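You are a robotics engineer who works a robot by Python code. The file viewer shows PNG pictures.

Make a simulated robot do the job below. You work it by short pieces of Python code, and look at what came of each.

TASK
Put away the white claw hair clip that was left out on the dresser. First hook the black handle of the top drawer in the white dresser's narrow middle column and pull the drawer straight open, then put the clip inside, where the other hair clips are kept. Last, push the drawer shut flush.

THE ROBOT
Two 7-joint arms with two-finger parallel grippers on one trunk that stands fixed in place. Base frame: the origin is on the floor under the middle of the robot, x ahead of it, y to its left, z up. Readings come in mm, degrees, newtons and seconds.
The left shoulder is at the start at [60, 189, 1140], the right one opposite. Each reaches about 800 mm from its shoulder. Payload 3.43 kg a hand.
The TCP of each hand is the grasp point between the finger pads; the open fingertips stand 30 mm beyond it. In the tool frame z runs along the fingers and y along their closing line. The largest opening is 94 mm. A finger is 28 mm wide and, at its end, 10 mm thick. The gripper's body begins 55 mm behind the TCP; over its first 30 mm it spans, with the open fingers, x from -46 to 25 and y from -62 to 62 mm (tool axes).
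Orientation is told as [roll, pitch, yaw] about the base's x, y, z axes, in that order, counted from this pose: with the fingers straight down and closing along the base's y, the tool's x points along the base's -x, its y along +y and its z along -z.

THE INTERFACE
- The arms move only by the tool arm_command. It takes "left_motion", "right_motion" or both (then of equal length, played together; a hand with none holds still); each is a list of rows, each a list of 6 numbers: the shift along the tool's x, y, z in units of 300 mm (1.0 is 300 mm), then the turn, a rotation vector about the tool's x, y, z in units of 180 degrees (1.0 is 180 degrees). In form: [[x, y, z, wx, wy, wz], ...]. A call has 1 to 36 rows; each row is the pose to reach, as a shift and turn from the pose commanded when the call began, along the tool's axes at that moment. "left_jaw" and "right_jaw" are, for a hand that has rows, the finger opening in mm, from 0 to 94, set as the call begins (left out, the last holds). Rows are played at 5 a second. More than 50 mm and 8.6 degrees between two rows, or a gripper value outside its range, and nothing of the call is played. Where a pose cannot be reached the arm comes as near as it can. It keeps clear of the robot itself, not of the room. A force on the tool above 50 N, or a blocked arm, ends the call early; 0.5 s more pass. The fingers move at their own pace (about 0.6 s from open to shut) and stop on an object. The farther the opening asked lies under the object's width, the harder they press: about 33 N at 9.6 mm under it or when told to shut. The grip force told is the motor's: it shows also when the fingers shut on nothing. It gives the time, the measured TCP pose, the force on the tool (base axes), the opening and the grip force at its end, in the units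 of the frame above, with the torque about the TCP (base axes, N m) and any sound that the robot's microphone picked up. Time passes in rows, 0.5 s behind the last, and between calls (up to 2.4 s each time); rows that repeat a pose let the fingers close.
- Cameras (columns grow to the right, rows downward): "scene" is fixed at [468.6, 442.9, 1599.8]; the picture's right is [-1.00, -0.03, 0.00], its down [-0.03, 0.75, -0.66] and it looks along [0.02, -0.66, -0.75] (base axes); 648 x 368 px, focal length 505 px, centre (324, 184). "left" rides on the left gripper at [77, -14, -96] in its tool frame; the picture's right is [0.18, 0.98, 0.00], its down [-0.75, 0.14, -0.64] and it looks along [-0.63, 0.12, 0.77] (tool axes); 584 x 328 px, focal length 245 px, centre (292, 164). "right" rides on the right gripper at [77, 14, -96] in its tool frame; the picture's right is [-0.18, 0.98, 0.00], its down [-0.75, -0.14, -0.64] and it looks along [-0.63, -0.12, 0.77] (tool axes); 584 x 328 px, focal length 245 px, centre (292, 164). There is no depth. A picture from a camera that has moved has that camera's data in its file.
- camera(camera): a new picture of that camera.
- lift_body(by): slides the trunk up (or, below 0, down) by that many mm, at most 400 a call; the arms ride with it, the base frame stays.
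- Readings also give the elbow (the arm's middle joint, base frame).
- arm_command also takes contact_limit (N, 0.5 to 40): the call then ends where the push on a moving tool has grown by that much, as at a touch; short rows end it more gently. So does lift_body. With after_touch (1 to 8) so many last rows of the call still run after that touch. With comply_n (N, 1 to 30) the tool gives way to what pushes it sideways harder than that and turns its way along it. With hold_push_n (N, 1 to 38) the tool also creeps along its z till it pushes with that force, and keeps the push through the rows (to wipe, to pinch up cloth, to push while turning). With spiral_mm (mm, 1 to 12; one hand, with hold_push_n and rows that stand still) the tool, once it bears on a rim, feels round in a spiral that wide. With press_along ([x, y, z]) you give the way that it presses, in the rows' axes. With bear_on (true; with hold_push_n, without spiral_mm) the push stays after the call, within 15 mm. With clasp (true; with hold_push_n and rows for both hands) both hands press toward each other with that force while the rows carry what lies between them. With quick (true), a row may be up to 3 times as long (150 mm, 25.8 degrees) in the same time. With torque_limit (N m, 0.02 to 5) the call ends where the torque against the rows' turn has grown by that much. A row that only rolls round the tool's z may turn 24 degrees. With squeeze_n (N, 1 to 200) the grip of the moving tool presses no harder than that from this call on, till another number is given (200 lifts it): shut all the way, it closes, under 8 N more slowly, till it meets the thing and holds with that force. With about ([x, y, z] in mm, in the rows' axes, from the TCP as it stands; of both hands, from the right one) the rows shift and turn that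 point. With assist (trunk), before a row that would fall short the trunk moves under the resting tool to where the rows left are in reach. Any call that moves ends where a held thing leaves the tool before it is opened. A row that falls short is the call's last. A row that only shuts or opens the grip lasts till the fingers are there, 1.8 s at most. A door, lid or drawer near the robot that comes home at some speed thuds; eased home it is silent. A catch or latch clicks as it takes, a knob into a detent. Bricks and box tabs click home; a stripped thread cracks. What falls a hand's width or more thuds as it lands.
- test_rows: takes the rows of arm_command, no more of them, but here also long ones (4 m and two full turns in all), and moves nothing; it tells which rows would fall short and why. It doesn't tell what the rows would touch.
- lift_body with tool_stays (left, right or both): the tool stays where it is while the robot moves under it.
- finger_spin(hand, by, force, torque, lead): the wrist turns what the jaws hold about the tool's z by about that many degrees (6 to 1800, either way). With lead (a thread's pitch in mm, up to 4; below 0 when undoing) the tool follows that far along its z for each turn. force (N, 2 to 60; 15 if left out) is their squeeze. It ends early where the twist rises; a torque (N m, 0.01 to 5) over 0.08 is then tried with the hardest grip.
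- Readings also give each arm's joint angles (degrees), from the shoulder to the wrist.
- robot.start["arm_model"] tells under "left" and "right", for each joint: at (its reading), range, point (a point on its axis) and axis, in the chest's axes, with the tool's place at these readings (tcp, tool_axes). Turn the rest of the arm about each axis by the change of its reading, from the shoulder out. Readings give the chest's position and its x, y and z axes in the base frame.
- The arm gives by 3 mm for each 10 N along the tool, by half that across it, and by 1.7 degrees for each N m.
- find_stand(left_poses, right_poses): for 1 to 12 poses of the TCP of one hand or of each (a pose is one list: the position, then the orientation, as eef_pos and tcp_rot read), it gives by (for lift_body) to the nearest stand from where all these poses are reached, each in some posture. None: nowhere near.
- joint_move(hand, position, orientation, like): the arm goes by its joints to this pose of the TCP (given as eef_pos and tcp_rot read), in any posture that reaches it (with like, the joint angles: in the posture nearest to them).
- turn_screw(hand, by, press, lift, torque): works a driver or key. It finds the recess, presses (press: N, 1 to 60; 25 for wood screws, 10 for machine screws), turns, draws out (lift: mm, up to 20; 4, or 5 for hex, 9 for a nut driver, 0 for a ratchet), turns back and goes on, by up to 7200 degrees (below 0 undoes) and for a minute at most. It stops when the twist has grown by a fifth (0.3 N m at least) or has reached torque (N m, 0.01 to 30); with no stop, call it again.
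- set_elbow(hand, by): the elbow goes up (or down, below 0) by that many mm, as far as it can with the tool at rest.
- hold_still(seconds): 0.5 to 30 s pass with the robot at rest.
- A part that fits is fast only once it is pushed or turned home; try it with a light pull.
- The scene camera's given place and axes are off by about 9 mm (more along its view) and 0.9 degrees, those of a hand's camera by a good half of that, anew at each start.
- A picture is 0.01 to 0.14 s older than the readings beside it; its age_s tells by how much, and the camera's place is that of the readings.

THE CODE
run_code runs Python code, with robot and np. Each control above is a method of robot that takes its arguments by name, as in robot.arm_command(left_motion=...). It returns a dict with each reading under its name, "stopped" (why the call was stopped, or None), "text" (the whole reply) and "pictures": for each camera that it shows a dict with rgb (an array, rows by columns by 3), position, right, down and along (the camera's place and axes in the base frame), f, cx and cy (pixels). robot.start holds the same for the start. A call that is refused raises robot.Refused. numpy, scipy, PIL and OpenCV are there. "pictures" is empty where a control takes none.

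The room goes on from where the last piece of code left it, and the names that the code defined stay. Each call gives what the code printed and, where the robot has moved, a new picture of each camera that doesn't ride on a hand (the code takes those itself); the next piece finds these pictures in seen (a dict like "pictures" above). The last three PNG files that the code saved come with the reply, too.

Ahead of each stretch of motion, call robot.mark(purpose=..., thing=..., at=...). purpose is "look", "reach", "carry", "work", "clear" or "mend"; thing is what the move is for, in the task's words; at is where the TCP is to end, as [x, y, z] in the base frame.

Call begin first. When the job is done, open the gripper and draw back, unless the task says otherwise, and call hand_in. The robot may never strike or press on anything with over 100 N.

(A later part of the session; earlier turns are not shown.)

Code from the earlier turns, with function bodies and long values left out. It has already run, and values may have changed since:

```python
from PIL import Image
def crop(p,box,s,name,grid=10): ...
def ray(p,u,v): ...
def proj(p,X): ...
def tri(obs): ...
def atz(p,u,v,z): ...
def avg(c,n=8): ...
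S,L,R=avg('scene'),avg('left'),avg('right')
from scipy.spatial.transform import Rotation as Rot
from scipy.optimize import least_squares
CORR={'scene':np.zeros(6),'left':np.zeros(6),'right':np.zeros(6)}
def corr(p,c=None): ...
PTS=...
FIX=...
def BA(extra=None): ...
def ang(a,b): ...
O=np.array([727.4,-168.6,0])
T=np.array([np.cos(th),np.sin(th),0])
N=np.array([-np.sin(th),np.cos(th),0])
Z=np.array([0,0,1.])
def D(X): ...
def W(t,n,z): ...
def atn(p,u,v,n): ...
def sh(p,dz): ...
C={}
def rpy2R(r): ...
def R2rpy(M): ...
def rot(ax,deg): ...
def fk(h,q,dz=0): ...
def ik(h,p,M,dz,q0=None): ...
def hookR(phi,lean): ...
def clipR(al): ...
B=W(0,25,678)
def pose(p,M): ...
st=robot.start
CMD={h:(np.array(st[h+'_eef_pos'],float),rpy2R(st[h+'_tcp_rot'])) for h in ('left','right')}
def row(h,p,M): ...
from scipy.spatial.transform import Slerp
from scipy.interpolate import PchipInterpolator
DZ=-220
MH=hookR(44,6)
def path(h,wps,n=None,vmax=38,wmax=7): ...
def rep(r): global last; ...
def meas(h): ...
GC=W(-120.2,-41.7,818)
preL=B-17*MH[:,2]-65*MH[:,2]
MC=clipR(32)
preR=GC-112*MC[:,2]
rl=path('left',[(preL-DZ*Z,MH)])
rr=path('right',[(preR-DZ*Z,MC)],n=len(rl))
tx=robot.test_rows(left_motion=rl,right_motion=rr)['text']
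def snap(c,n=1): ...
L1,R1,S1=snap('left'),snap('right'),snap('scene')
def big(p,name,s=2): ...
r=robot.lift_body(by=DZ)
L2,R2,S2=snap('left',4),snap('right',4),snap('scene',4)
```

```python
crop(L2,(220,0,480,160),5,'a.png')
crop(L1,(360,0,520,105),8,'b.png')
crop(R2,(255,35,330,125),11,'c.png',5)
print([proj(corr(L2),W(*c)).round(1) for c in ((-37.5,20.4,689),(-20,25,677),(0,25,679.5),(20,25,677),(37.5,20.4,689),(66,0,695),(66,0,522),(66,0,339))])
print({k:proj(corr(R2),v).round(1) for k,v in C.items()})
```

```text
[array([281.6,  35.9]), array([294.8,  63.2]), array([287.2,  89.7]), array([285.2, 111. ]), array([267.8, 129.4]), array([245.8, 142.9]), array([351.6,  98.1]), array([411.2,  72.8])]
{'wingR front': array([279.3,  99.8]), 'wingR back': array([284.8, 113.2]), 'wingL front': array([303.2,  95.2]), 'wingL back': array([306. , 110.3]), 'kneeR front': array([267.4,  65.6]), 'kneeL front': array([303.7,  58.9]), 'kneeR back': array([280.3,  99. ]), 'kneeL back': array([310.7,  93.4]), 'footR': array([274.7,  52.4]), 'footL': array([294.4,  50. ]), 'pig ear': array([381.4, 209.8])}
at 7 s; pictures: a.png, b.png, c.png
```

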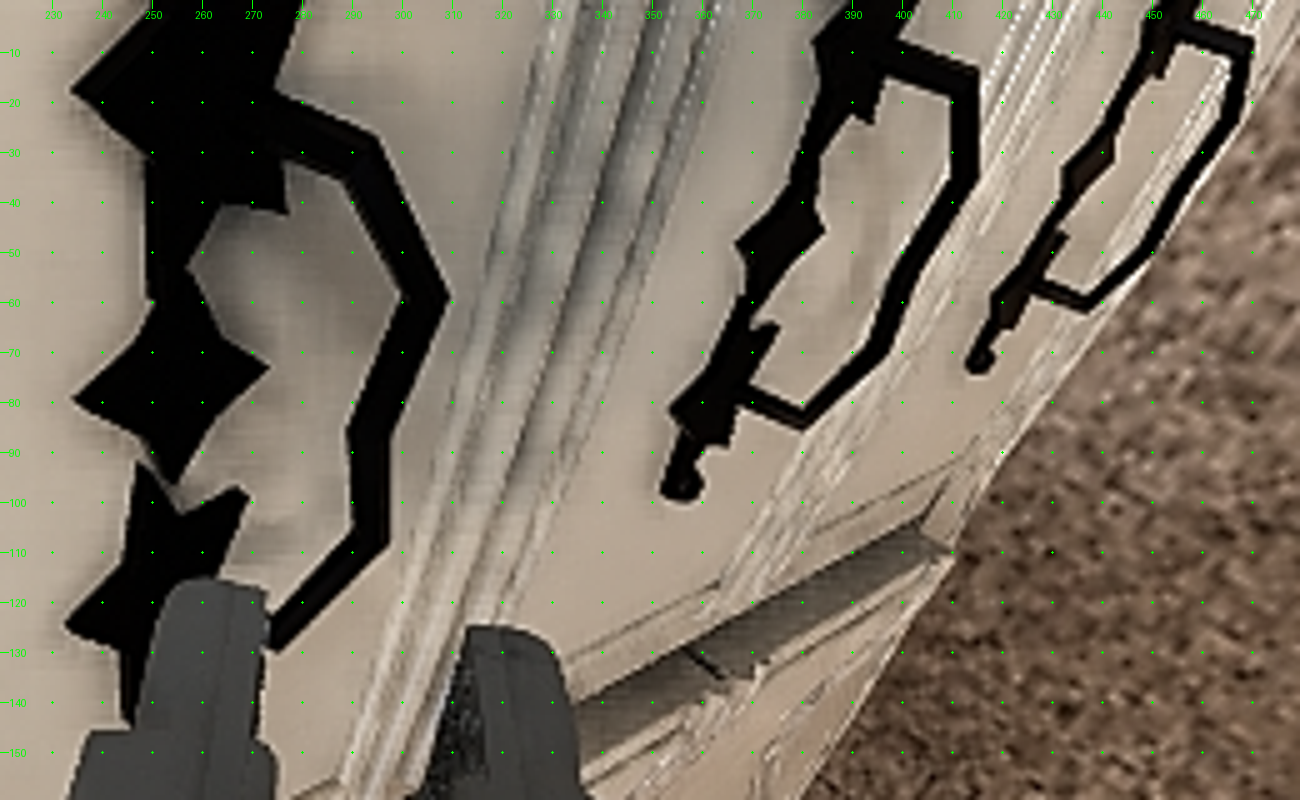

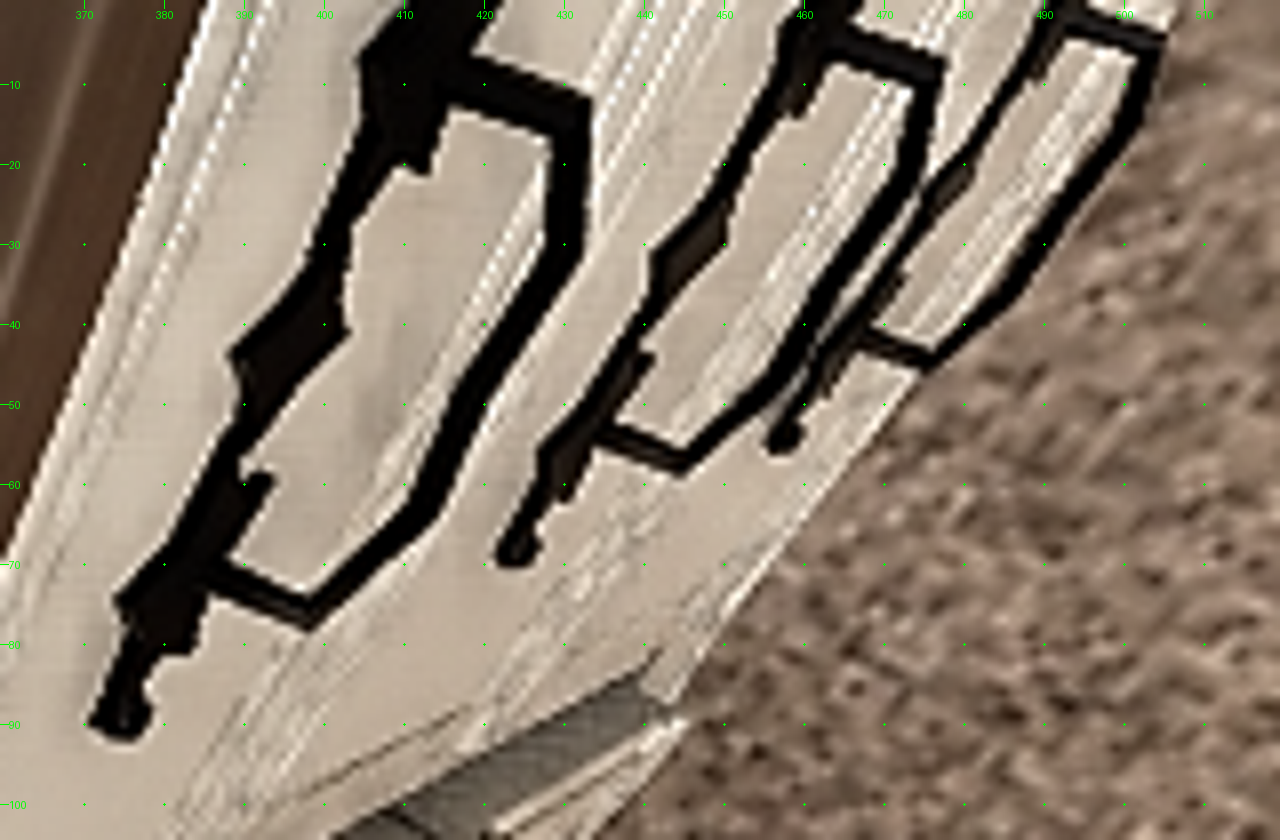

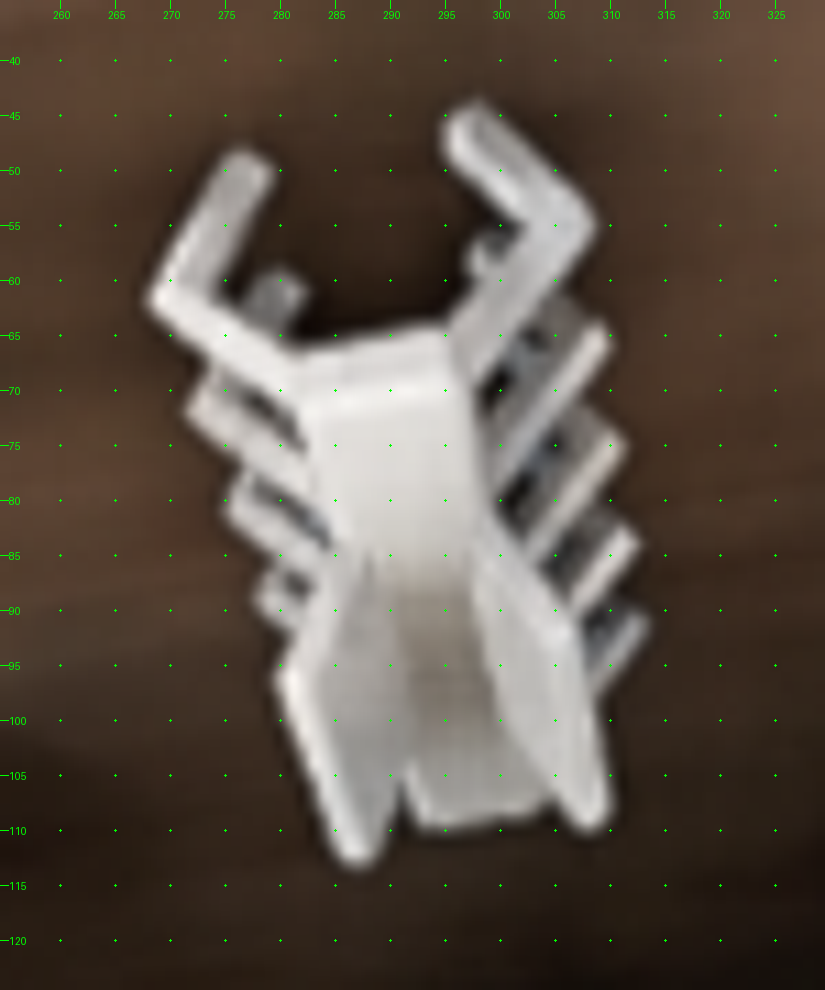

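```python
PTS.update({
'c1':[(S,233.2,240.5),(L1,431,14.5),(L2,292,31.3)],
'c2':[(S,228.7,250),(L1,430,30.3),(L2,304.3,58.5)],
'cm':[(S,221,253.7),(L1,417.7,49),(L2,293.3,85.5)],
'c3':[(S,214,260),(L1,412.3,63.3),(L2,293.5,107)],
'c4':[(S,204.5,260),(L1,398,76),(L2,274.3,126)],
'h1 far end':[(S,188,260),(L1,374.7,88.7)],
'h2 far end':[(S,202.3,299.5),(L1,424,67.7),(L2,356,96)],
'dia':[(S,213.7,242.3),(L1,395.5,42.3),(L2,253.7,76)],
'h2c4':[(S,217.3,299.3),(L1,444.7,57),(L2,380,83)],
'h2c1':[(S,242.3,281),(L1,475,9.3),(L2,412.5,16),(R,377.3,95)],
'h3c4':[(S,227.7,333.3),(L,214.2,91.3),(R,377.5,85.5),(L1,475.5,44.3),(L2,436.7,60.3)],
'h3c1':[(S,250.3,315.3),(L,198,74),(R,361.8,73),(L1,503,5.5),(L2,467.7,9)],
'wingR front':[(S,245.3,159),(L,49,155),(R,367.7,169.3),(R2,281.3,96)],
'wingR back':[(S,238.5,153.7),(L,43,160.5),(R,357.7,177.3),(R2,287,112)],
'wingL front':[(L,61,162.5),(R,375,174.5),(R2,305.5,91.7)],
'wingL back':[(L,54.5,167.7),(R,365,183),(R2,308,108.7)],
'kneeR front':[(S,252,169),(L,60,141),(R,366.3,155.3),(R2,270,61.5)],
'kneeL front':[(S,241.3,175.3),(L,77,152),(R2,306,55)],
'footR':[(S,250,174.3),(L,68,140.5),(R,368,152.3),(R2,276.5,49.5)],
'footL':[(S,244,177.3),(L,77,146.3),(R2,297,45.7)],
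})
PTS['h3 far end']+=[(L1,457.3,54.3),(L2,415.3,71.7)]
PTS['blue']+=[(R2,342,152.5)];PTS['yellow']+=[(R2,302,197),(R1,285.3,42)]
PTS['case c1']+=[(R2,108,135.7)];PTS['case c2']+=[(R2,194.5,130.5)]
PTS['pen']+=[(R1,117,68.5),(R2,98,176.5)];PTS['nose']+=[(R1,246.3,91.7)]
crop(L,(180,90,400,160),6,'a.png');crop(R,(190,85,410,150),6,'b.png');crop(R2,(190,85,410,150),6,'c.png')
FIX0=list(FIX)
def tipfix(p,pos,rpy,w,a,b):
    M=rpy2R(rpy);return [(p,np.array(pos)+M@[13,s*w/2,29.5],*uv) for s,uv in ((-1,a),(1,b))]
F2=tipfix(L2,last['left_eef_pos'],last['left_tcp_rot'],20.3,(272.5,117.5),(313,124.5))+tipfix(L,st['left_eef_pos'],st['left_tcp_rot'],94,(201,105),(379,136))+tipfix(R,st['right_eef_pos'],st['right_tcp_rot'],94,(210.5,126.5),(386,98))+tipfix(R2,last['right_eef_pos'],last['right_tcp_rot'],56,(244,122),(350,104.5))
for p,Y,u,v in F2: print(proj(p,Y).round(1),proj(corr(p),Y).round(1),u,v)
X=BA()
for p,Y,u,v in F2: print(proj(corr(p),Y).round(1),u,v)
for k in X: print(k,D(X[k]))
```

```text
[279.8 107.3] [273.3 106.5] 272.5 117.5
[314.4 113.2] [309.6 112.7] 313 124.5
[213.8  93.4] [203.8  91.9] 201 105
[374.8 121. ] [372.6 120.8] 379 136
[207.7 122.4] [207.9 125.8] 210.5 126.5
[371.5  94. ] [370.9  98.1] 386 98
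[237.8 116.6] [237.9 120.1] 244 122
[335.7 100.1] [335.3 103.9] 350 104.5
cost 36.10350827095032 146 {'scene': array([  3.55,   5.92, -11.35,   0.38,  -0.13,  -0.65]), 'left': array([-0.57, -2.87,  9.27,  0.1 ,  0.32,  0.01]), 'right': array([-2.99, -0.02,  4.51,  0.77, -0.02, -0.45])}
h1 near end [ 681.4 -219.4  689.4] [[-0.0, -0.1], [0.1, -0.5], [0.1, 0.3]]
h2 near end [ 681.3 -219.3  516.8] [[0.1, 0.1], [-0.2, -0.1], [0.0, 0.1]]
h3 near end [ 681.  -219.3  333.5] [[0.1, 0.2], [-0.1, 0.2], [-0.1, 0.2]]
h3 far end [ 773.3 -124.7  333.6] [[0.2, 0.1], [0.3, 0.0], [-0.1, -0.2], [-0.1, 0.0]]
h3 near post [ 699.1 -198.   338.5] [[-0.2, 0.0], [-0.1, 0.1], [-0.0, -0.4]]
h3 far post [ 753.2 -143.8  338.5] [[0.0, -0.0], [-0.0, 0.3], [-0.0, -0.2]]
h2 near post [ 700.4 -199.2  520.1] [[-0.2, -0.5], [0.4, 0.2], [-0.1, -0.6]]
h3 mid [ 727.9 -173.4  335.6] [[0.1, 0.1], [-0.1, 0.1]]
lipstick end [880.3 -53.3 807.9] [[-0.0, -0.1], [0.1, -0.0]]
blue [ 733.5 -297.3  870.4] [[0.0, -0.3], [0.3, 0.4], [0.0, -0.2], [-0.2, -0.0]]
yellow [ 728.1 -359.2  900.9] [[-0.2, 0.4], [0.5, 0.4], [-0.6, -0.2], [0.0, 0.3]]
case c1 [ 550.  -390.5  850. ] [[0.1, -0.0], [-0.0, 0.6], [-0.1, -0.2]]
case c2 [ 609.7 -351.2  849.7] [[-0.1, -0.1], [0.0, 0.6], [-0.2, -0.2]]
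pen [ 537.8 -650.9  811.9] [[0.3, -0.4], [0.3, -0.1], [-0.3, 0.5], [0.2, -0.2]]
nose [ 748.1 -525.2  871.2] [[-0.5, 1.0], [0.1, 0.0], [-1.4, 0.4]]
r1 end [ 453.7 -429.5  690.2] [[-0.4, -0.1], [-0.1, -0.2]]
r2 end [ 453.6 -429.8  518.8] [[-0.4, -0.1], [0.2, -0.3]]
r3 end [ 453.6 -429.8  336.1] [[0.1, 0.0], [-0.0, 0.1]]
c1 [ 687.  -183.8  682.4] [[0.2, 0.4], [-0.0, -0.0], [-0.1, -0.0]]
c2 [ 696.2 -168.6  669.8] [[0.2, -0.3], [-0.1, 0.8], [0.1, -0.2]]
cm [ 712.1 -154.8  673.7] [[-0.7, -0.0], [0.2, -0.4], [-0.0, 0.2]]
c3 [ 724.1 -140.1  670.3] [[-0.1, -0.0], [0.1, 0.1], [-0.0, -0.1]]
c4 [ 740.2 -131.   683.4] [[0.1, -0.1], [-0.1, 0.2], [0.1, -0.1]]
h1 far end [ 773.9 -125.1  689.9] [[-0.1, -0.1], [0.1, 0.0]]
h2 far end [ 773.1 -125.6  517.8] [[0.0, -0.0], [-0.0, 0.0], [0.0, -0.0]]
dia [ 727.2 -171.2  694. ] [[-0.2, -0.5], [0.2, 0.2], [0.0, -0.1]]
h2c4 [ 739.3 -131.1  511.2] [[-0.0, 0.1], [0.1, -0.0], [-0.1, 0.0]]
h2c1 [ 686.3 -183.7  511. ] [[0.2, 0.1], [0.6, -0.5], [-0.3, 0.5], [-0.7, 0.3]]
h3c4 [ 739.1 -131.1  327.2] [[0.0, -0.0], [0.1, -0.1], [0.0, -0.5], [0.0, 0.2], [-0.3, -0.1]]
h3c1 [ 685.6 -184.4  329.3] [[0.1, 0.1], [0.0, -0.0], [0.2, -0.4], [0.0, -0.5], [-0.3, 0.2]]
wingR front [ 657.4 -284.9  839.4] [[0.3, 0.1], [0.0, -0.3], [-0.1, 0.1], [0.1, 0.1]]
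wingR back [ 674.5 -301.6  839.1] [[0.2, -0.3], [-0.2, 0.4], [0.0, 0.6], [-0.0, -0.8]]
wingL front [ 671.8 -272.   838.6] [[0.2, -0.5], [-0.0, -0.1], [0.1, 0.3]]
wingL back [ 688.5 -289.   839.3] [[-0.3, 0.3], [-0.0, -0.3], [0.1, -0.1]]
kneeR front [ 646.4 -281.2  813.3] [[-0.2, 0.1], [-0.0, -0.0], [0.1, -0.5], [0.0, 0.1]]
kneeL front [ 665.4 -259.6  815. ] [[-0.0, 0.3], [-0.2, -0.0], [0.1, 0.0]]
footR [ 650.1 -276.   803.5] [[0.2, -0.4], [-0.0, -0.5], [0.0, 0.4], [0.2, -0.1]]
footL [ 661.4 -264.1  804.3] [[0.1, 0.2], [0.2, -0.0], [-0.0, 0.2]]
[278.6 109.1] 272.5 117.5
[315.7 115.5] 313 124.5
[207.7  94.2] 201 105
[379.9 123.7] 379 136
[210.8 123.9] 210.5 126.5
[380.3  95.9] 386 98
[242.  118.1] 244 122
[343.2 101.8] 350 104.5
h1 near end [-68.4  -3.4 689.4]
h2 near end [-68.5  -3.2 516.8]
h3 near end [-68.7  -3.1 333.5]
h3 far end [ 63.4  -1.4 333.6]
h3 near post [-40.8  -0.8 338.5]
h3 far post [ 35.8  -0.7 338.5]
h2 near post [-40.7  -2.6 520.1]
h3 mid [ -3.   -3.7 335.6]
lipstick end [189.7 -26.6 807.9]
blue [-86.7 -95.3 870.4]
yellow [-134.2 -135.3  900.9]
case c1 [-282.4  -31.5  850. ]
case c2 [-212.4  -45.8  849.7]
pen [-475.1 -207.   811.9]
nose [-237.5 -266.8  871.2]
r1 end [-378.     9.   690.2]
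r2 end [-378.3    8.9  518.8]
r3 end [-378.3    8.9  336.1]
c1 [-39.3  17.8 682.4]
c2 [-22.1  22.1 669.8]
cm [ -1.1  20.6 673.7]
c3 [ 17.8  22.5 670.3]
c4 [ 35.7  17.5 683.4]
h1 far end [ 63.6  -2.1 689.9]
h2 far end [ 62.8  -1.9 517.8]
dia [ -2.   -1.7 694. ]
h2c4 [ 34.9  18.1 511.2]
h2c1 [-39.8  18.4 511. ]
h3c4 [ 34.8  18.3 327.2]
h3c1 [-40.8  18.4 329.3]
wingR front [-131.8  -32.7  839.4]
wingR back [-131.4  -56.6  839.1]
wingL front [-112.4  -33.8  838.6]
wingL back [-112.7  -57.6  839.3]
kneeR front [-136.9  -22.3  813.3]
kneeL front [-108.2  -20.5  815. ]
footR [-130.6  -21.3  803.5]
footL [-114.2  -20.9  804.3]
at 7 s; pictures: a.png, b.png, c.png
```

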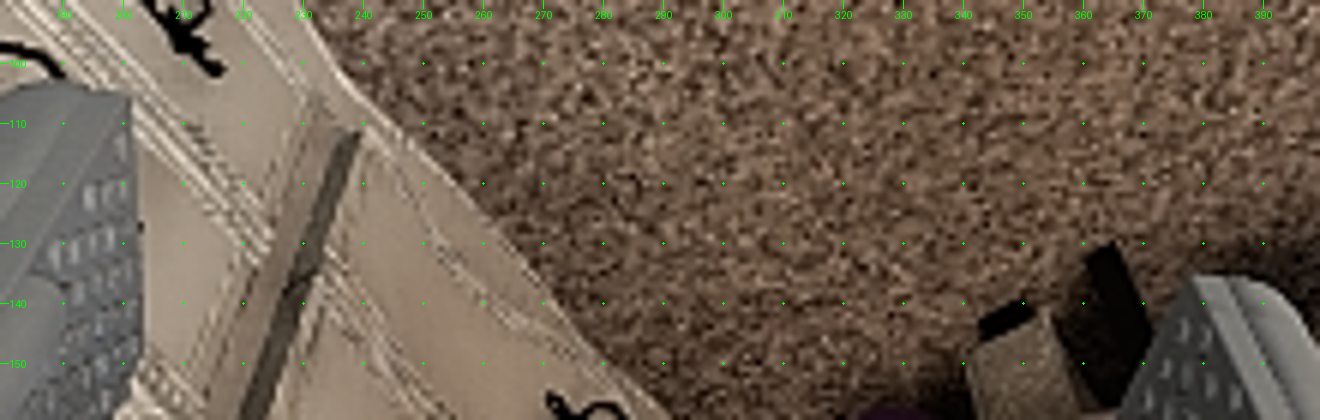

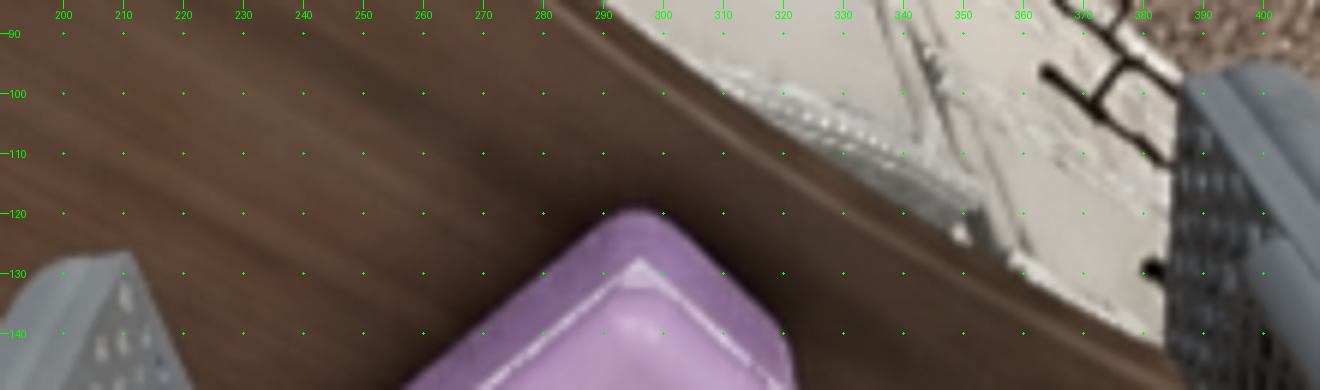

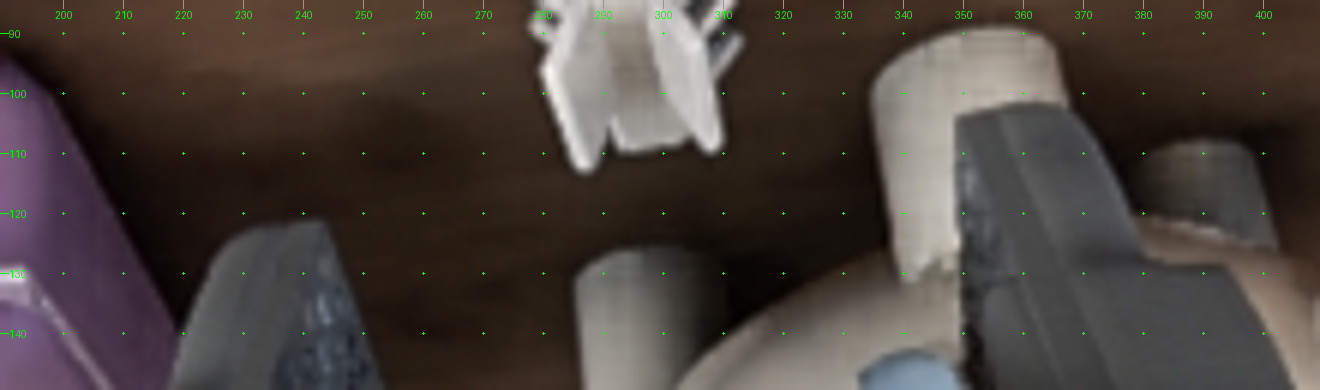

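```python
TIPS=[(L2,last['left_eef_pos'],last['left_tcp_rot'],20.3,(272.5,117.5),(313,124.5)),(L,st['left_eef_pos'],st['left_tcp_rot'],94,(201.3,105),(378.5,135.3)),(R,st['right_eef_pos'],st['right_tcp_rot'],94,(211,126.3),(386,98)),(R2,last['right_eef_pos'],last['right_tcp_rot'],56,(244,121.3),(348.7,103.8))]
def BA2(verbose=True):
    keys=list(PTS); X0=np.array([tri([(corr(p),u,v) for p,u,v in PTS[k]])[0] for k in keys])
    shots={id(p):p for k in keys for p,u,v in PTS[k] if p['cam']!='scene'};sid=list(shots);ns=len(sid)*6
    def f(x):
        C={'scene':x[:6],'left':x[6:12],'right':x[12:18]};tp=x[18:21];E=dict(zip(sid,x[21:21+ns].reshape(-1,6))); X=dict(zip(keys,x[21+ns:].reshape(-1,3)))
        r=[C['scene']/[6,6,10,.6,.6,.6],C['left']/[3.5,3.5,6,.35,.35,.35],C['right']/[3.5,3.5,6,.35,.35,.35],(tp-[13.5,1,29])/[1,1,2.5]]
        r+=[e/[.5,.5,.5,.08,.08,.08] for e in E.values()]
        cache={}
        def cp(p):
            if id(p) not in cache: cache[id(p)]=corr(p,C[p['cam']]+E.get(id(p),0))
            return cache[id(p)]
        for k in keys:
            for p,u,v in PTS[k]: r.append((proj(cp(p),X[k])-[u,v])/.45)
        for p,Y,u,v in FIX: r.append((proj(cp(p),np.array(Y)+[0,0,30-tp[2]])-[u,v])/1.5)
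        for p,pos,rpy,w,a,b in TIPS:
            M=rpy2R(rpy);q=corr(p,C[p['cam']])
            for s,uv in ((-1,a),(1,b)): r.append((proj(q,np.array(pos)+M@[tp[0],s*(w/2+tp[1]),tp[2]])-uv)/.6)
        for a,b in (('h1 near end','h2 near end'),('h2 near end','h3 near end'),('r1 end','r2 end'),('r2 end','r3 end'),('h1 far end','h2 far end'),('h2 far end','h3 far end')): r.append((X[a]-X[b])[:2]/.7)
        for a,b in (('h3 near end','h3 far end'),('h3 near post','h3 far post'),('c1','c4'),('c2','c3'),('h1 near end','h1 far end'),('r1 end','h1 far end'),('r3 end','h3 far end')): r.append((X[a]-X[b])[2:]/.7)
        return np.concatenate(r)
    s=least_squares(f,np.r_[CORR['scene'],CORR['left'],CORR['right'],13.5,1,29,np.zeros(ns),X0.ravel()])
    x=s.x;CORR.update(scene=x[:6],left=x[6:12],right=x[12:18])
    print('cost',s.cost,len(s.fun)-len(x),CORR,x[18:21])
    return dict(zip(keys,x[21+ns:].reshape(-1,3)))
X=BA2()
p,M=meas('left')
for k in ('c1','c2','cm','c3','c4','dia','h1 near end','h1 far end','h2 near end','h2 far end','h3 near end','h3 far end'): print(k,D(X[k]),M.T@(X[k]-p))
p,M=meas('right')
for k in X:
    if k[:4] in('wing','knee','foot'): print(k,D(X[k]),M.T@(X[k]-p))
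# direction of the front from the side drawer's handle ends
Sc=corr(S2)
crop(S2,(325,125,395,175),10,'a.png',5)
crop(L,(260,145,320,250),9,'b.png',5)
```

```text
cost 61.57493115590511 171 {'scene': array([ 5.01,  6.48, -7.3 ,  0.43, -0.19, -0.61]), 'left': array([ 2.08, -7.59,  9.55, -0.12,  0.09, -0.15]), 'right': array([-4.38, -0.73,  5.64,  0.7 , -0.12, -0.37])} [12.45  0.76 28.22]
c1 [-41.8  16.4 680. ] [43.02 -7.18 85.03]
c2 [-24.5  20.5 667.2] [26.55  4.91 92.67]
cm [ -3.5  19.1 671.1] [ 5.44  1.2  93.2 ]
c3 [ 15.6  20.7 667.4] [-13.38   5.11  96.59]
c4 [ 33.6  15.7 680.3] [-31.87  -7.66  93.15]
dia [ -4.3  -3.3 691.3] [  6.39 -28.86  95.31]
h1 near end [-70.   -4.6 687.9] [ 71.99 -27.59  91.66]
h1 far end [ 61.1  -3.5 687.9] [-58.44 -26.33 104.57]
h2 near end [-70.1  -4.6 515.8] [ 85.    96.54 210.16]
h2 far end [ 61.   -3.6 516.1] [-45.46  97.48 223.04]
h3 near end [-70.3  -4.4 334. ] [ 98.82 227.71 335.33]
h3 far end [ 61.5  -3.4 334.1] [-32.3  228.81 348.32]
wingR front [-133.4  -33.7  838. ] [ -4.8  -13.34  93.7 ]
wingR back [-133.2  -57.6  837.9] [-25.   -13.12 106.38]
wingL front [-114.   -34.8  837.2] [-5.33  6.02 94.98]
wingL back [-114.4  -58.7  837.9] [-25.93   5.72 107.05]
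kneeR front [-138.5  -23.3  811.8] [ 17.85 -18.49 110.36]
kneeL front [-109.8  -21.5  813.7] [ 18.5   10.26 107.85]
footR [-132.2  -22.3  802. ] [ 23.95 -12.19 118.13]
footL [-115.8  -21.8  802.9] [ 23.92   4.16 117.17]
at 7 s; pictures: a.png, b.png
```

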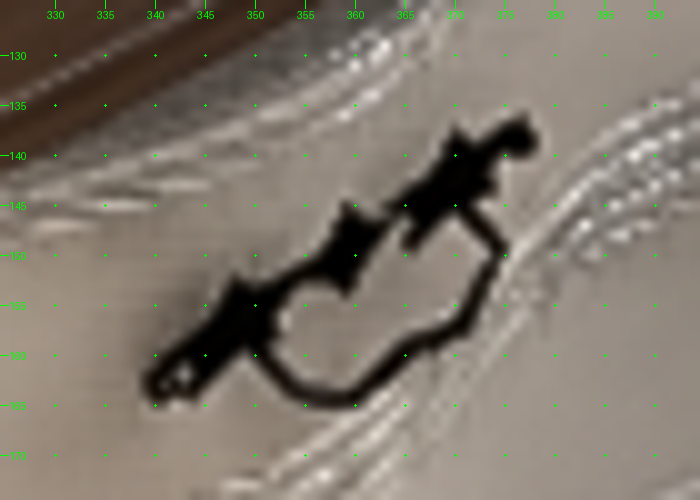

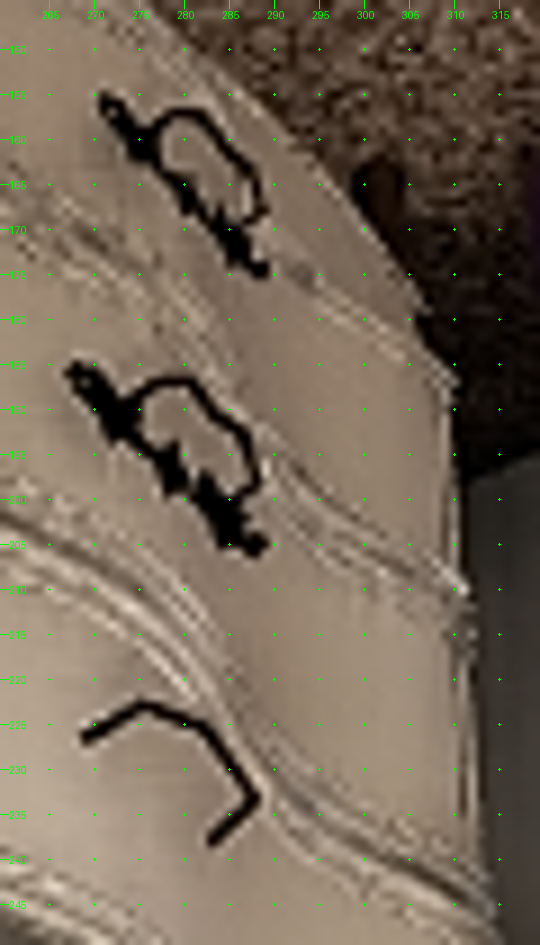

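```python
Lc=corr(L)
print('side handles',D(atz(Lc,268,185.7,516)),D(atz(Lc,271.5,156,334)),D(X['r2 end']),D(X['r3 end']))
def go(h,wps,jaw=None,n=None,vmax=38,wmax=7,**kw):
    rows=path(h,wps,n=n,vmax=vmax,wmax=wmax)
    tx=robot.test_rows(**{h+'_motion':rows})['text']
    assert 'every row' in tx,tx
    a={h+'_motion':rows}
    if jaw is not None: a[h+'_jaw']=jaw
    r=robot.arm_command(**a,**kw);rep(r)
    CMD[h]=meas(h) if (r['stopped'] or 'comply_n' in kw) else (np.array(wps[-1][0],float),wps[-1][1])
    return r
B=W(-4,19.6,669.8)
print('offset',meas('left')[0]-CMD['left'][0])
CMD['left']=(meas('left')[0],MH)
g=B-17*MH[:,2]+2.5*MH[:,1]
robot.mark(purpose='reach',thing='black handle of the top middle drawer',at=g.tolist())
r=go('left',[(g,MH)],vmax=20,contact_limit=4)
print(D(g))
L3=snap('left',3);big(L3,'a.png');crop(L3,(200,20,400,220),5,'b.png')
```

```text
side handles [378.2  10.7 516. ] [380.5  11.4 334. ] [-379.7    7.6  517.6] [-379.8    7.5  334.2]
offset [-0.78  1.8   1.95]
t 10.9 stopped None chest [1.5, -1.1, 920.4] {}
left [700.3, -150.2, 680.3] D [ -6.2  32.2 680.3] [-46.2, -4.4, 49.2] F(t,n,z) [-0.8  0.2  0.9] w 20.3 0.1 [-25.7, 87.4, -7.5, 38.3, 27.1, 17.6, 50.4]
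right [627.8, -241.2, 913.7] D [-121.8   19.1  913.7] [0.1, -32.0, -45.1] F(t,n,z) [-0.1 -0.   0. ] w 56.0 0.1 [-3.0, 33.9, 9.2, 65.8, -29.9, 52.4, 62.7]
[ -5.8  33.5 679.7]
at 11 s; pictures: scene, a.png, b.png
```

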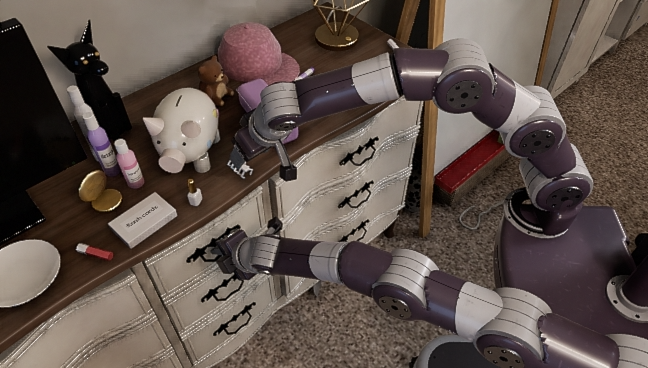

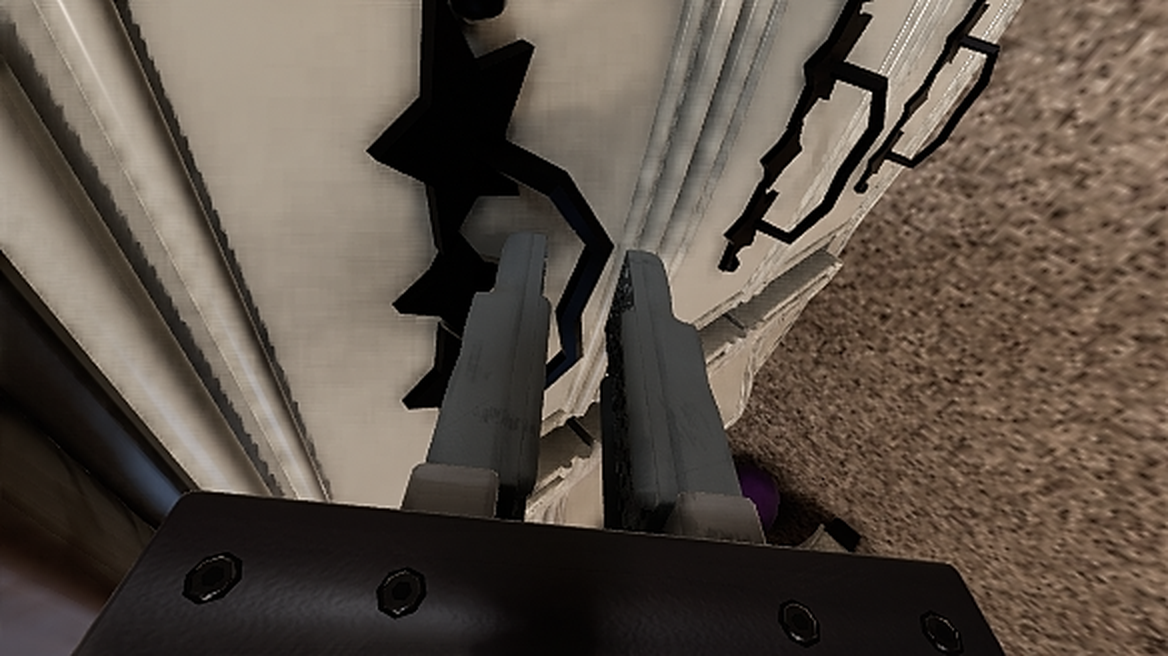

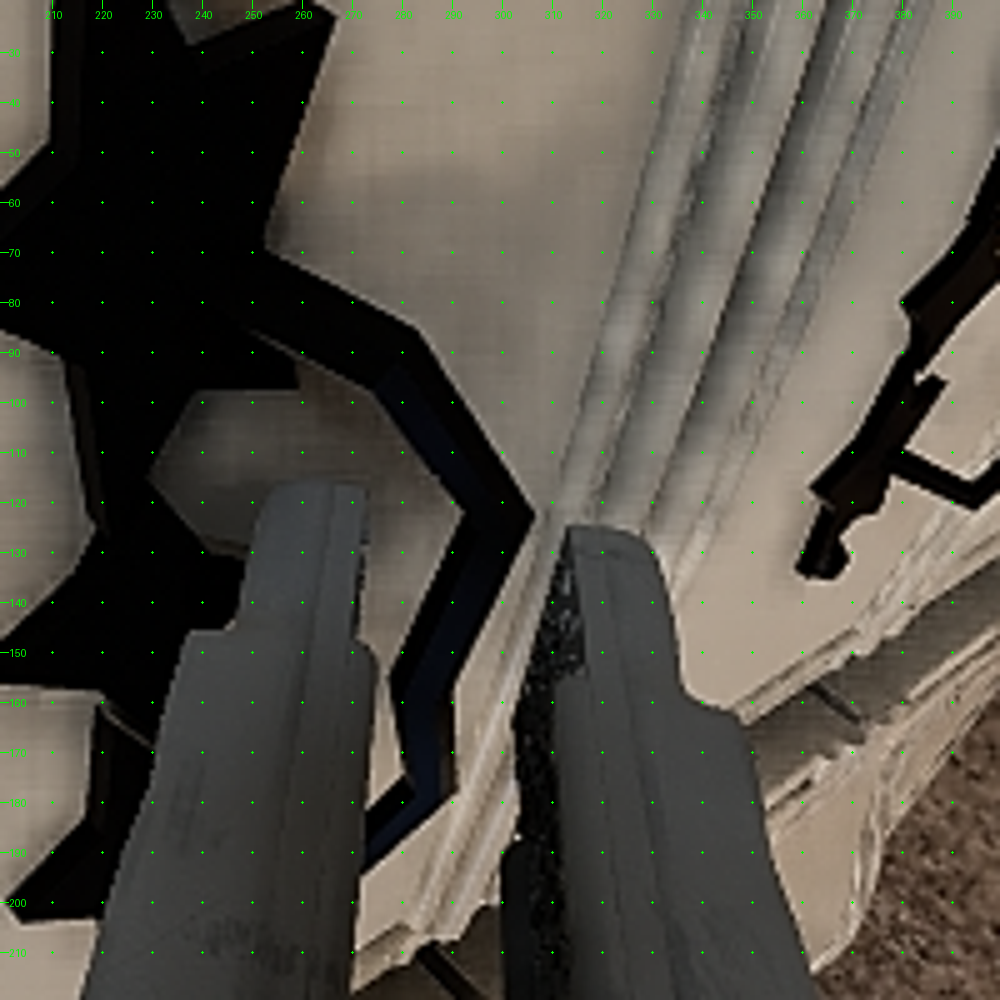

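```python
p,M=meas('left')
for k,uv in (('c1',(278.5,92)),('c2',(299,122.5)),('cm',(284,157)),('c3',(286,178))):
    Y,res=tri([(corr(a),u,v) for a,u,v in PTS[k][1:]]+[(corr(L3),*uv)]);print(k,D(Y),res,M.T@(Y-p),proj(corr(L3),X[k]))
```

```text
c1 [-41.2  15.1 678.1] [0.2 0.4 0.4] [ 36.22 -10.41  10.01] [277.15  92.24]
c2 [-24.2  19.5 665.7] [0.6 0.3 0.4] [19.97  1.64 17.23] [298.22 123.09]
cm [ -2.5  18.3 669.7] [0.4 0.7 0.7] [-1.83 -1.98 17.63] [282.85 156.16]
c3 [ 16.5  19.9 665.6] [0.4 0.2 0.6] [-20.55   2.19  21.3 ] [284.27 178.49]
at 11 s; pictures: none, as the robot has not moved
```

```python
g=CMD['left'][0]
robot.mark(purpose='reach',thing='black handle of the top middle drawer',at=(g+4.5*MH[:,2]).tolist())
rows=[row('left',g+d*MH[:,2],MH) for d in (0.5,2.5,4.5)]
r=robot.arm_command(left_motion=rows,left_jaw=0);rep(r);CMD['left']=(g+4.5*MH[:,2],MH)
P_SHUT=meas('left')[0]
L4=snap('left',3);big(L4,'a.png');S4=snap('scene',6);R4=snap('right',4)
```

```text
t 12.0 stopped None chest [-0.8, -0.0, 920.4] {}
left [700.7, -150.9, 681.6] D [ -6.4  31.4 681.6] [-46.0, -4.0, 49.4] F(t,n,z) [-4.2  8.3  9.4] w 10.0 32.9 [-25.7, 89.9, -8.9, 35.2, 24.4, 19.8, 53.6]
right [626.8, -240.0, 915.8] D [-121.6   20.6  915.8] [0.0, -32.1, -45.0] F(t,n,z) [0.8 0.5 0.1] w 56.0 0.1 [-3.0, 34.1, 9.2, 65.6, -29.9, 52.4, 62.6]
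at 12 s; pictures: scene, a.png
```

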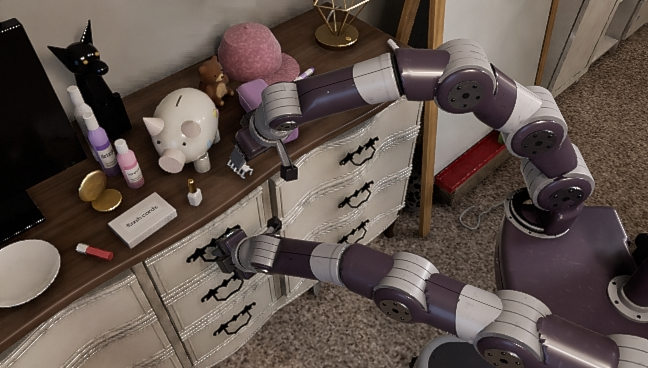

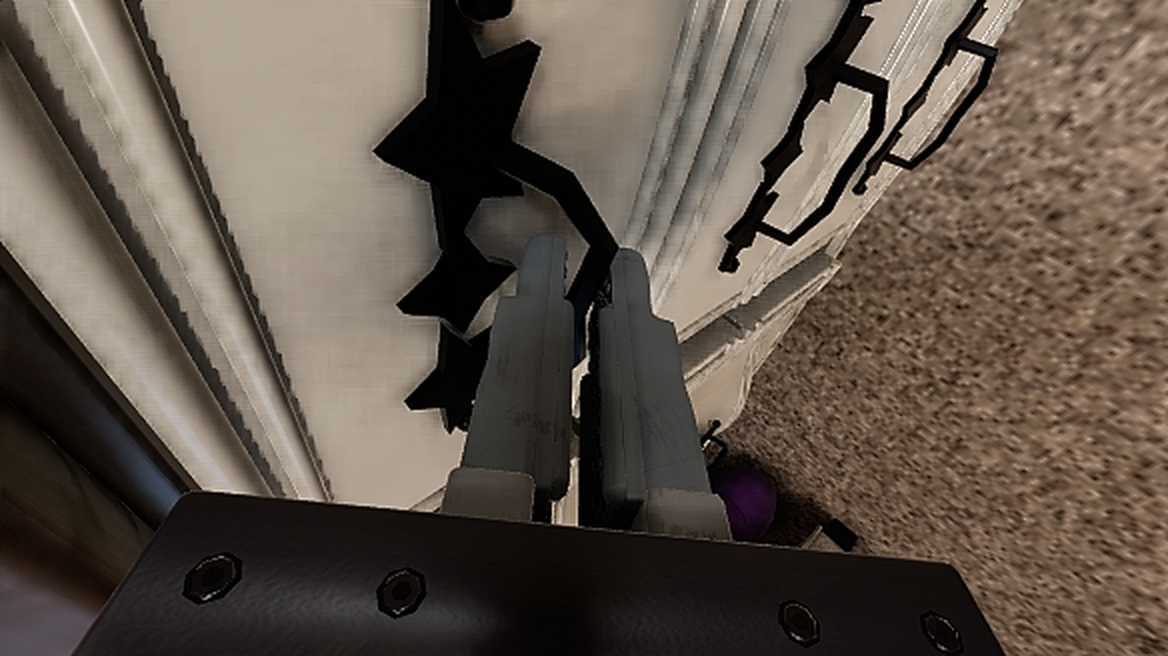

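```python
N2=rot(Z,0.27)@N
g0=g+Z*1.0
tgt=g0+210*N2
robot.mark(purpose='work',thing='top drawer of the middle column, pull open',at=tgt.tolist())
n=24;v=np.minimum(1,np.minimum(np.arange(n)+1.5,n-np.arange(n)-.5)/4);u=np.cumsum(v)/v.sum()
rows=[row('left',g0+210*a*N2,MH) for a in u]
tx=robot.test_rows(left_motion=rows)['text'];print(tx);assert 'every row' in tx
r=robot.arm_command(left_motion=rows,contact_limit=28,comply_n=8);rep(r);print(r['text'])
CMD['left']=meas('left')
L5,R5,S5=snap('left',3),snap('right',3),snap('scene',8);big(L5,'a.png');crop(S5,(130,150,380,368),5,'b.png')
```

```text
every row is in reach
t 21.1 stopped None chest [2.9, -1.8, 919.0] {}
left [551.1, -2.1, 680.3] D [ -6.9 242.4 680.3] [-46.2, -4.1, 49.5] F(t,n,z) [ 2.9 -4.9  0.3] w 10.0 32.8 [-15.4, 11.1, 96.5, 28.5, 92.4, 15.1, -23.2]
right [628.4, -239.8, 913.6] D [-120.3   19.7  913.6] [-0.2, -32.0, -44.9] F(t,n,z) [-0.1  0.1 -0.9] w 56.0 0.0 [-3.1, 34.0, 9.2, 65.7, -29.9, 52.4, 62.7]
t: 21.1
left_eef_pos: [551.1, -2.1, 680.3]
left_tcp_rot: [-46.2, -4.1, 49.5]
left_ft_force: [5.5, -1.4, 0.3]
left_wrist_torque: [-0.03, 0.0, 0.17]
left_width: 10.0
left_finger_force: 32.8
left_joint angles: [-15.4, 11.1, 96.5, 28.5, 92.4, 15.1, -23.2]
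left_elbow: [226.0, 142.7, 993.8]
right_eef_pos: [628.4, -239.8, 913.6]
right_tcp_rot: [-0.2, -32.0, -44.9]
right_ft_force: [-0.2, 0.0, -0.9]
right_wrist_torque: [-0.02, -0.02, -0.02]
right_width: 56.0
right_finger_force: 0.0
right_joint angles: [-3.1, 34.0, 9.2, 65.7, -29.9, 52.4, 62.7]
right_elbow: [283.8, -178.4, 1141.3]
left joints allow a turn about the tool's z of: [150.0, -250.0]
trunk travel left (down, up): [-492.0, 498.0]
chest position: [2.9, -1.8, 919.0]
chest axes: [[1.0, 0.0, -0.0025], [0.0, 1.0, 0.0005], [0.0025, -0.0005, 1.0]]
at 21 s; pictures: scene, a.png, b.png
```

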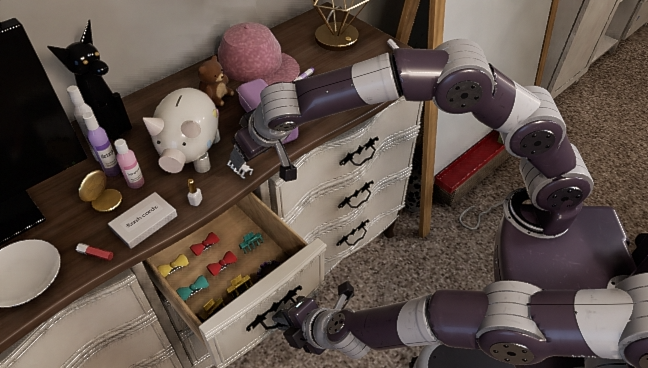

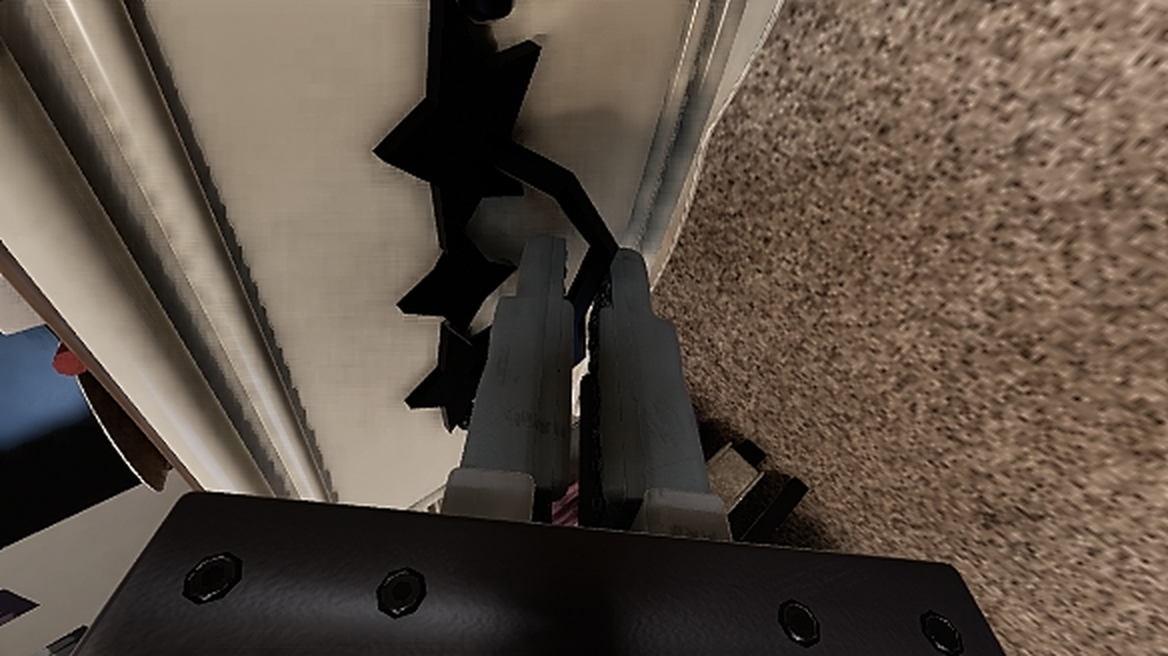

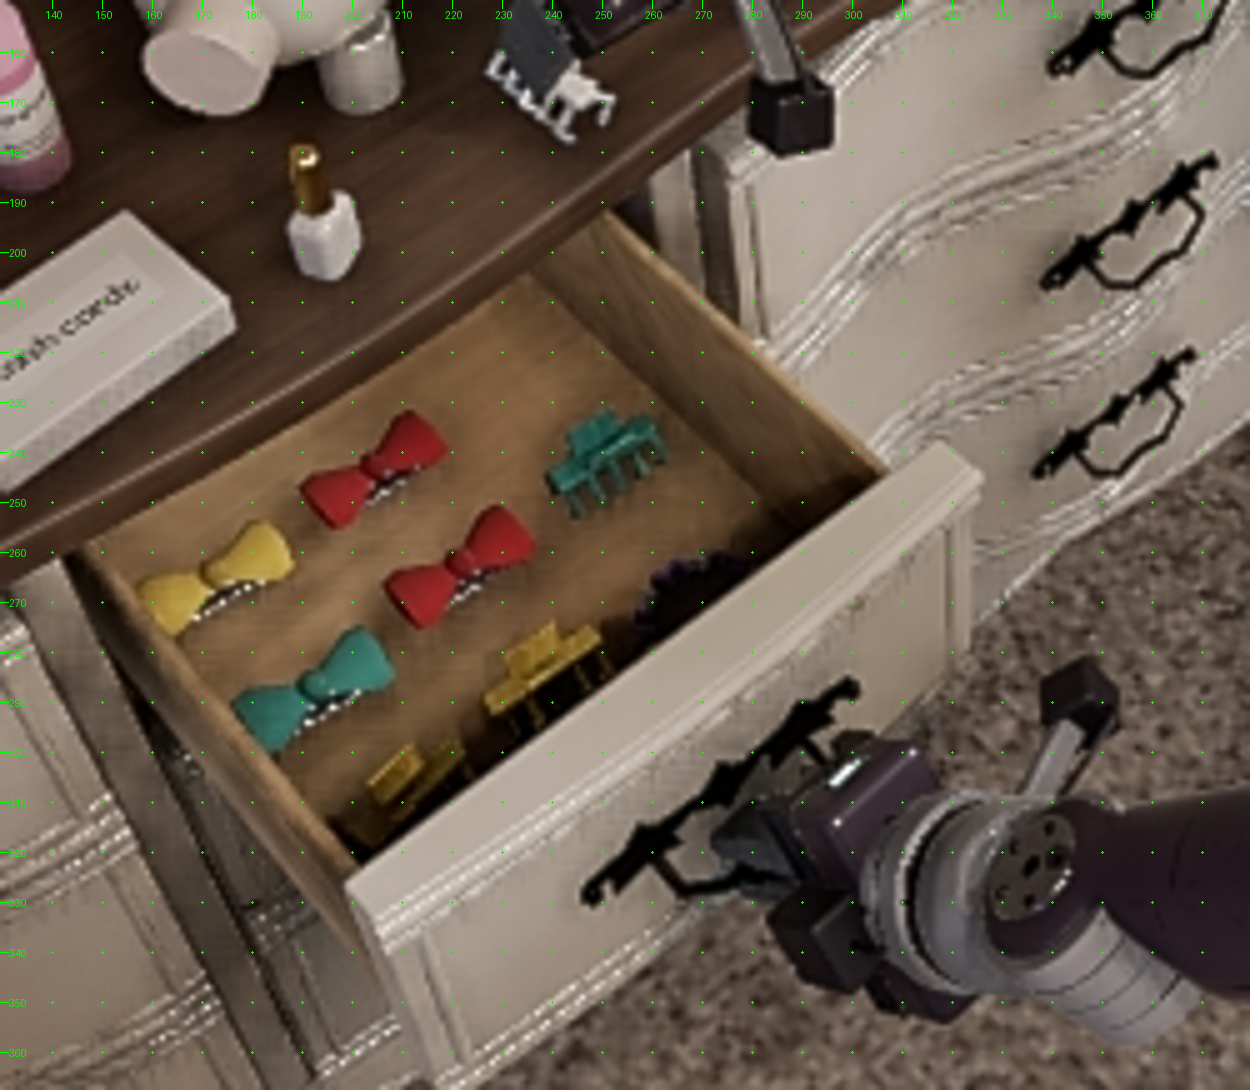

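```python
Sc=corr(S5)
def att(p,u,v,t):
    o,d=ray(p,u,v); return o+d*(t-(o-O)@T)/(d@T)
print('handle ends',D(atz(Sc,299,287,688)),D(atz(Sc,248,328,688)))
print('front top outer corners',D(atn(Sc,325.5,244.5,206)),D(atn(Sc,204.5,333,206)))
for z in (765,770,775): print(z,'front top inner',D(atz(Sc,317,238,z)),D(atz(Sc,198.5,325.5,z)))
for z in (720,735,750,765): print(z,'wall tops R',D(atz(Sc,251,192,z)),D(atz(Sc,306,243,z)),'L',D(atz(Sc,146.5,258.5,z)),D(atz(Sc,202,323,z)))
for t in (-125,-130,-135): print(t,'floor edge',D(att(Sc,235,204,t)),D(att(Sc,260,228.5,t)),D(att(Sc,288,255,t)))
for zf in (630,):
  for k,uv,hh in (('teal claw',(251,240.5),25),('red1',(204,243),15),('red2',(222,262),15),('ybow',(173,265),15),('tbow',(192.5,287),15),('yclaw',(238,284),25),('yclaw2',(210,308),25),('scrunchie',(268,262),15),('edge',(220,213),0)):
    print(k,D(atz(Sc,*uv,zf+hh)))
big(R5,'a.png')
q=dict(S5);q['rgb']=(255*(S5['rgb']/255.)**.6).astype(np.uint8);crop(q,(190,180,330,320),8,'b.png')
```

```text
handle ends [-70.9 205.1 688. ] [ 60.1 206.8 688. ]
front top outer corners [-142.8  206.   770.6] [140.3 206.  780. ]
765 front top inner [-143.5  179.9  765. ] [138.2 179.3 765. ]
770 front top inner [-141.1  182.6  770. ] [138.9 182.  770. ]
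775 front top inner [-138.7  185.3  775. ] [139.5 184.6 775. ]
720 wall tops R [-139.   -42.1  720. ] [-139.   149.9  720. ] L [129.2 -42.1 720. ] [124.5 155.4 720. ]
735 wall tops R [-132.4  -30.8  735. ] [-132.4  158.   735. ] L [131.3 -30.6 735. ] [126.6 163.4 735. ]
750 wall tops R [-125.7  -19.4  750. ] [-125.7  166.1  750. ] L [133.4 -19.3 750. ] [128.8 171.5 750. ]
765 wall tops R [-119.1   -8.1  765. ] [-119.   174.2  765. ] L [135.5  -7.9 765. ] [131.  179.5 765. ]
-125 floor edge [-125.  -103.8  632.4] [-125.    -3.2  631.3] [-125.   100.9  634.4]
-130 floor edge [-130.  -113.5  619.6] [-130.   -11.5  618.5] [-130.    94.   621.6]
-135 floor edge [-135.  -123.1  606.7] [-135.   -19.9  605.6] [-135.    87.   608.8]
teal claw [-79.8  25.2 655. ]
red1 [  0.4 -47.9 645. ]
red2 [ -0.5  22.1 645. ]
ybow [ 84.  -44.3 645. ]
tbow [ 82.4  31.7 645. ]
yclaw [  8.7  96.9 655. ]
yclaw2 [ 84.4 103.8 655. ]
scrunchie [-76.2  91.  645. ]
edge [ -82.2 -107.1  630. ]
at 21 s; pictures: a.png, b.png
```

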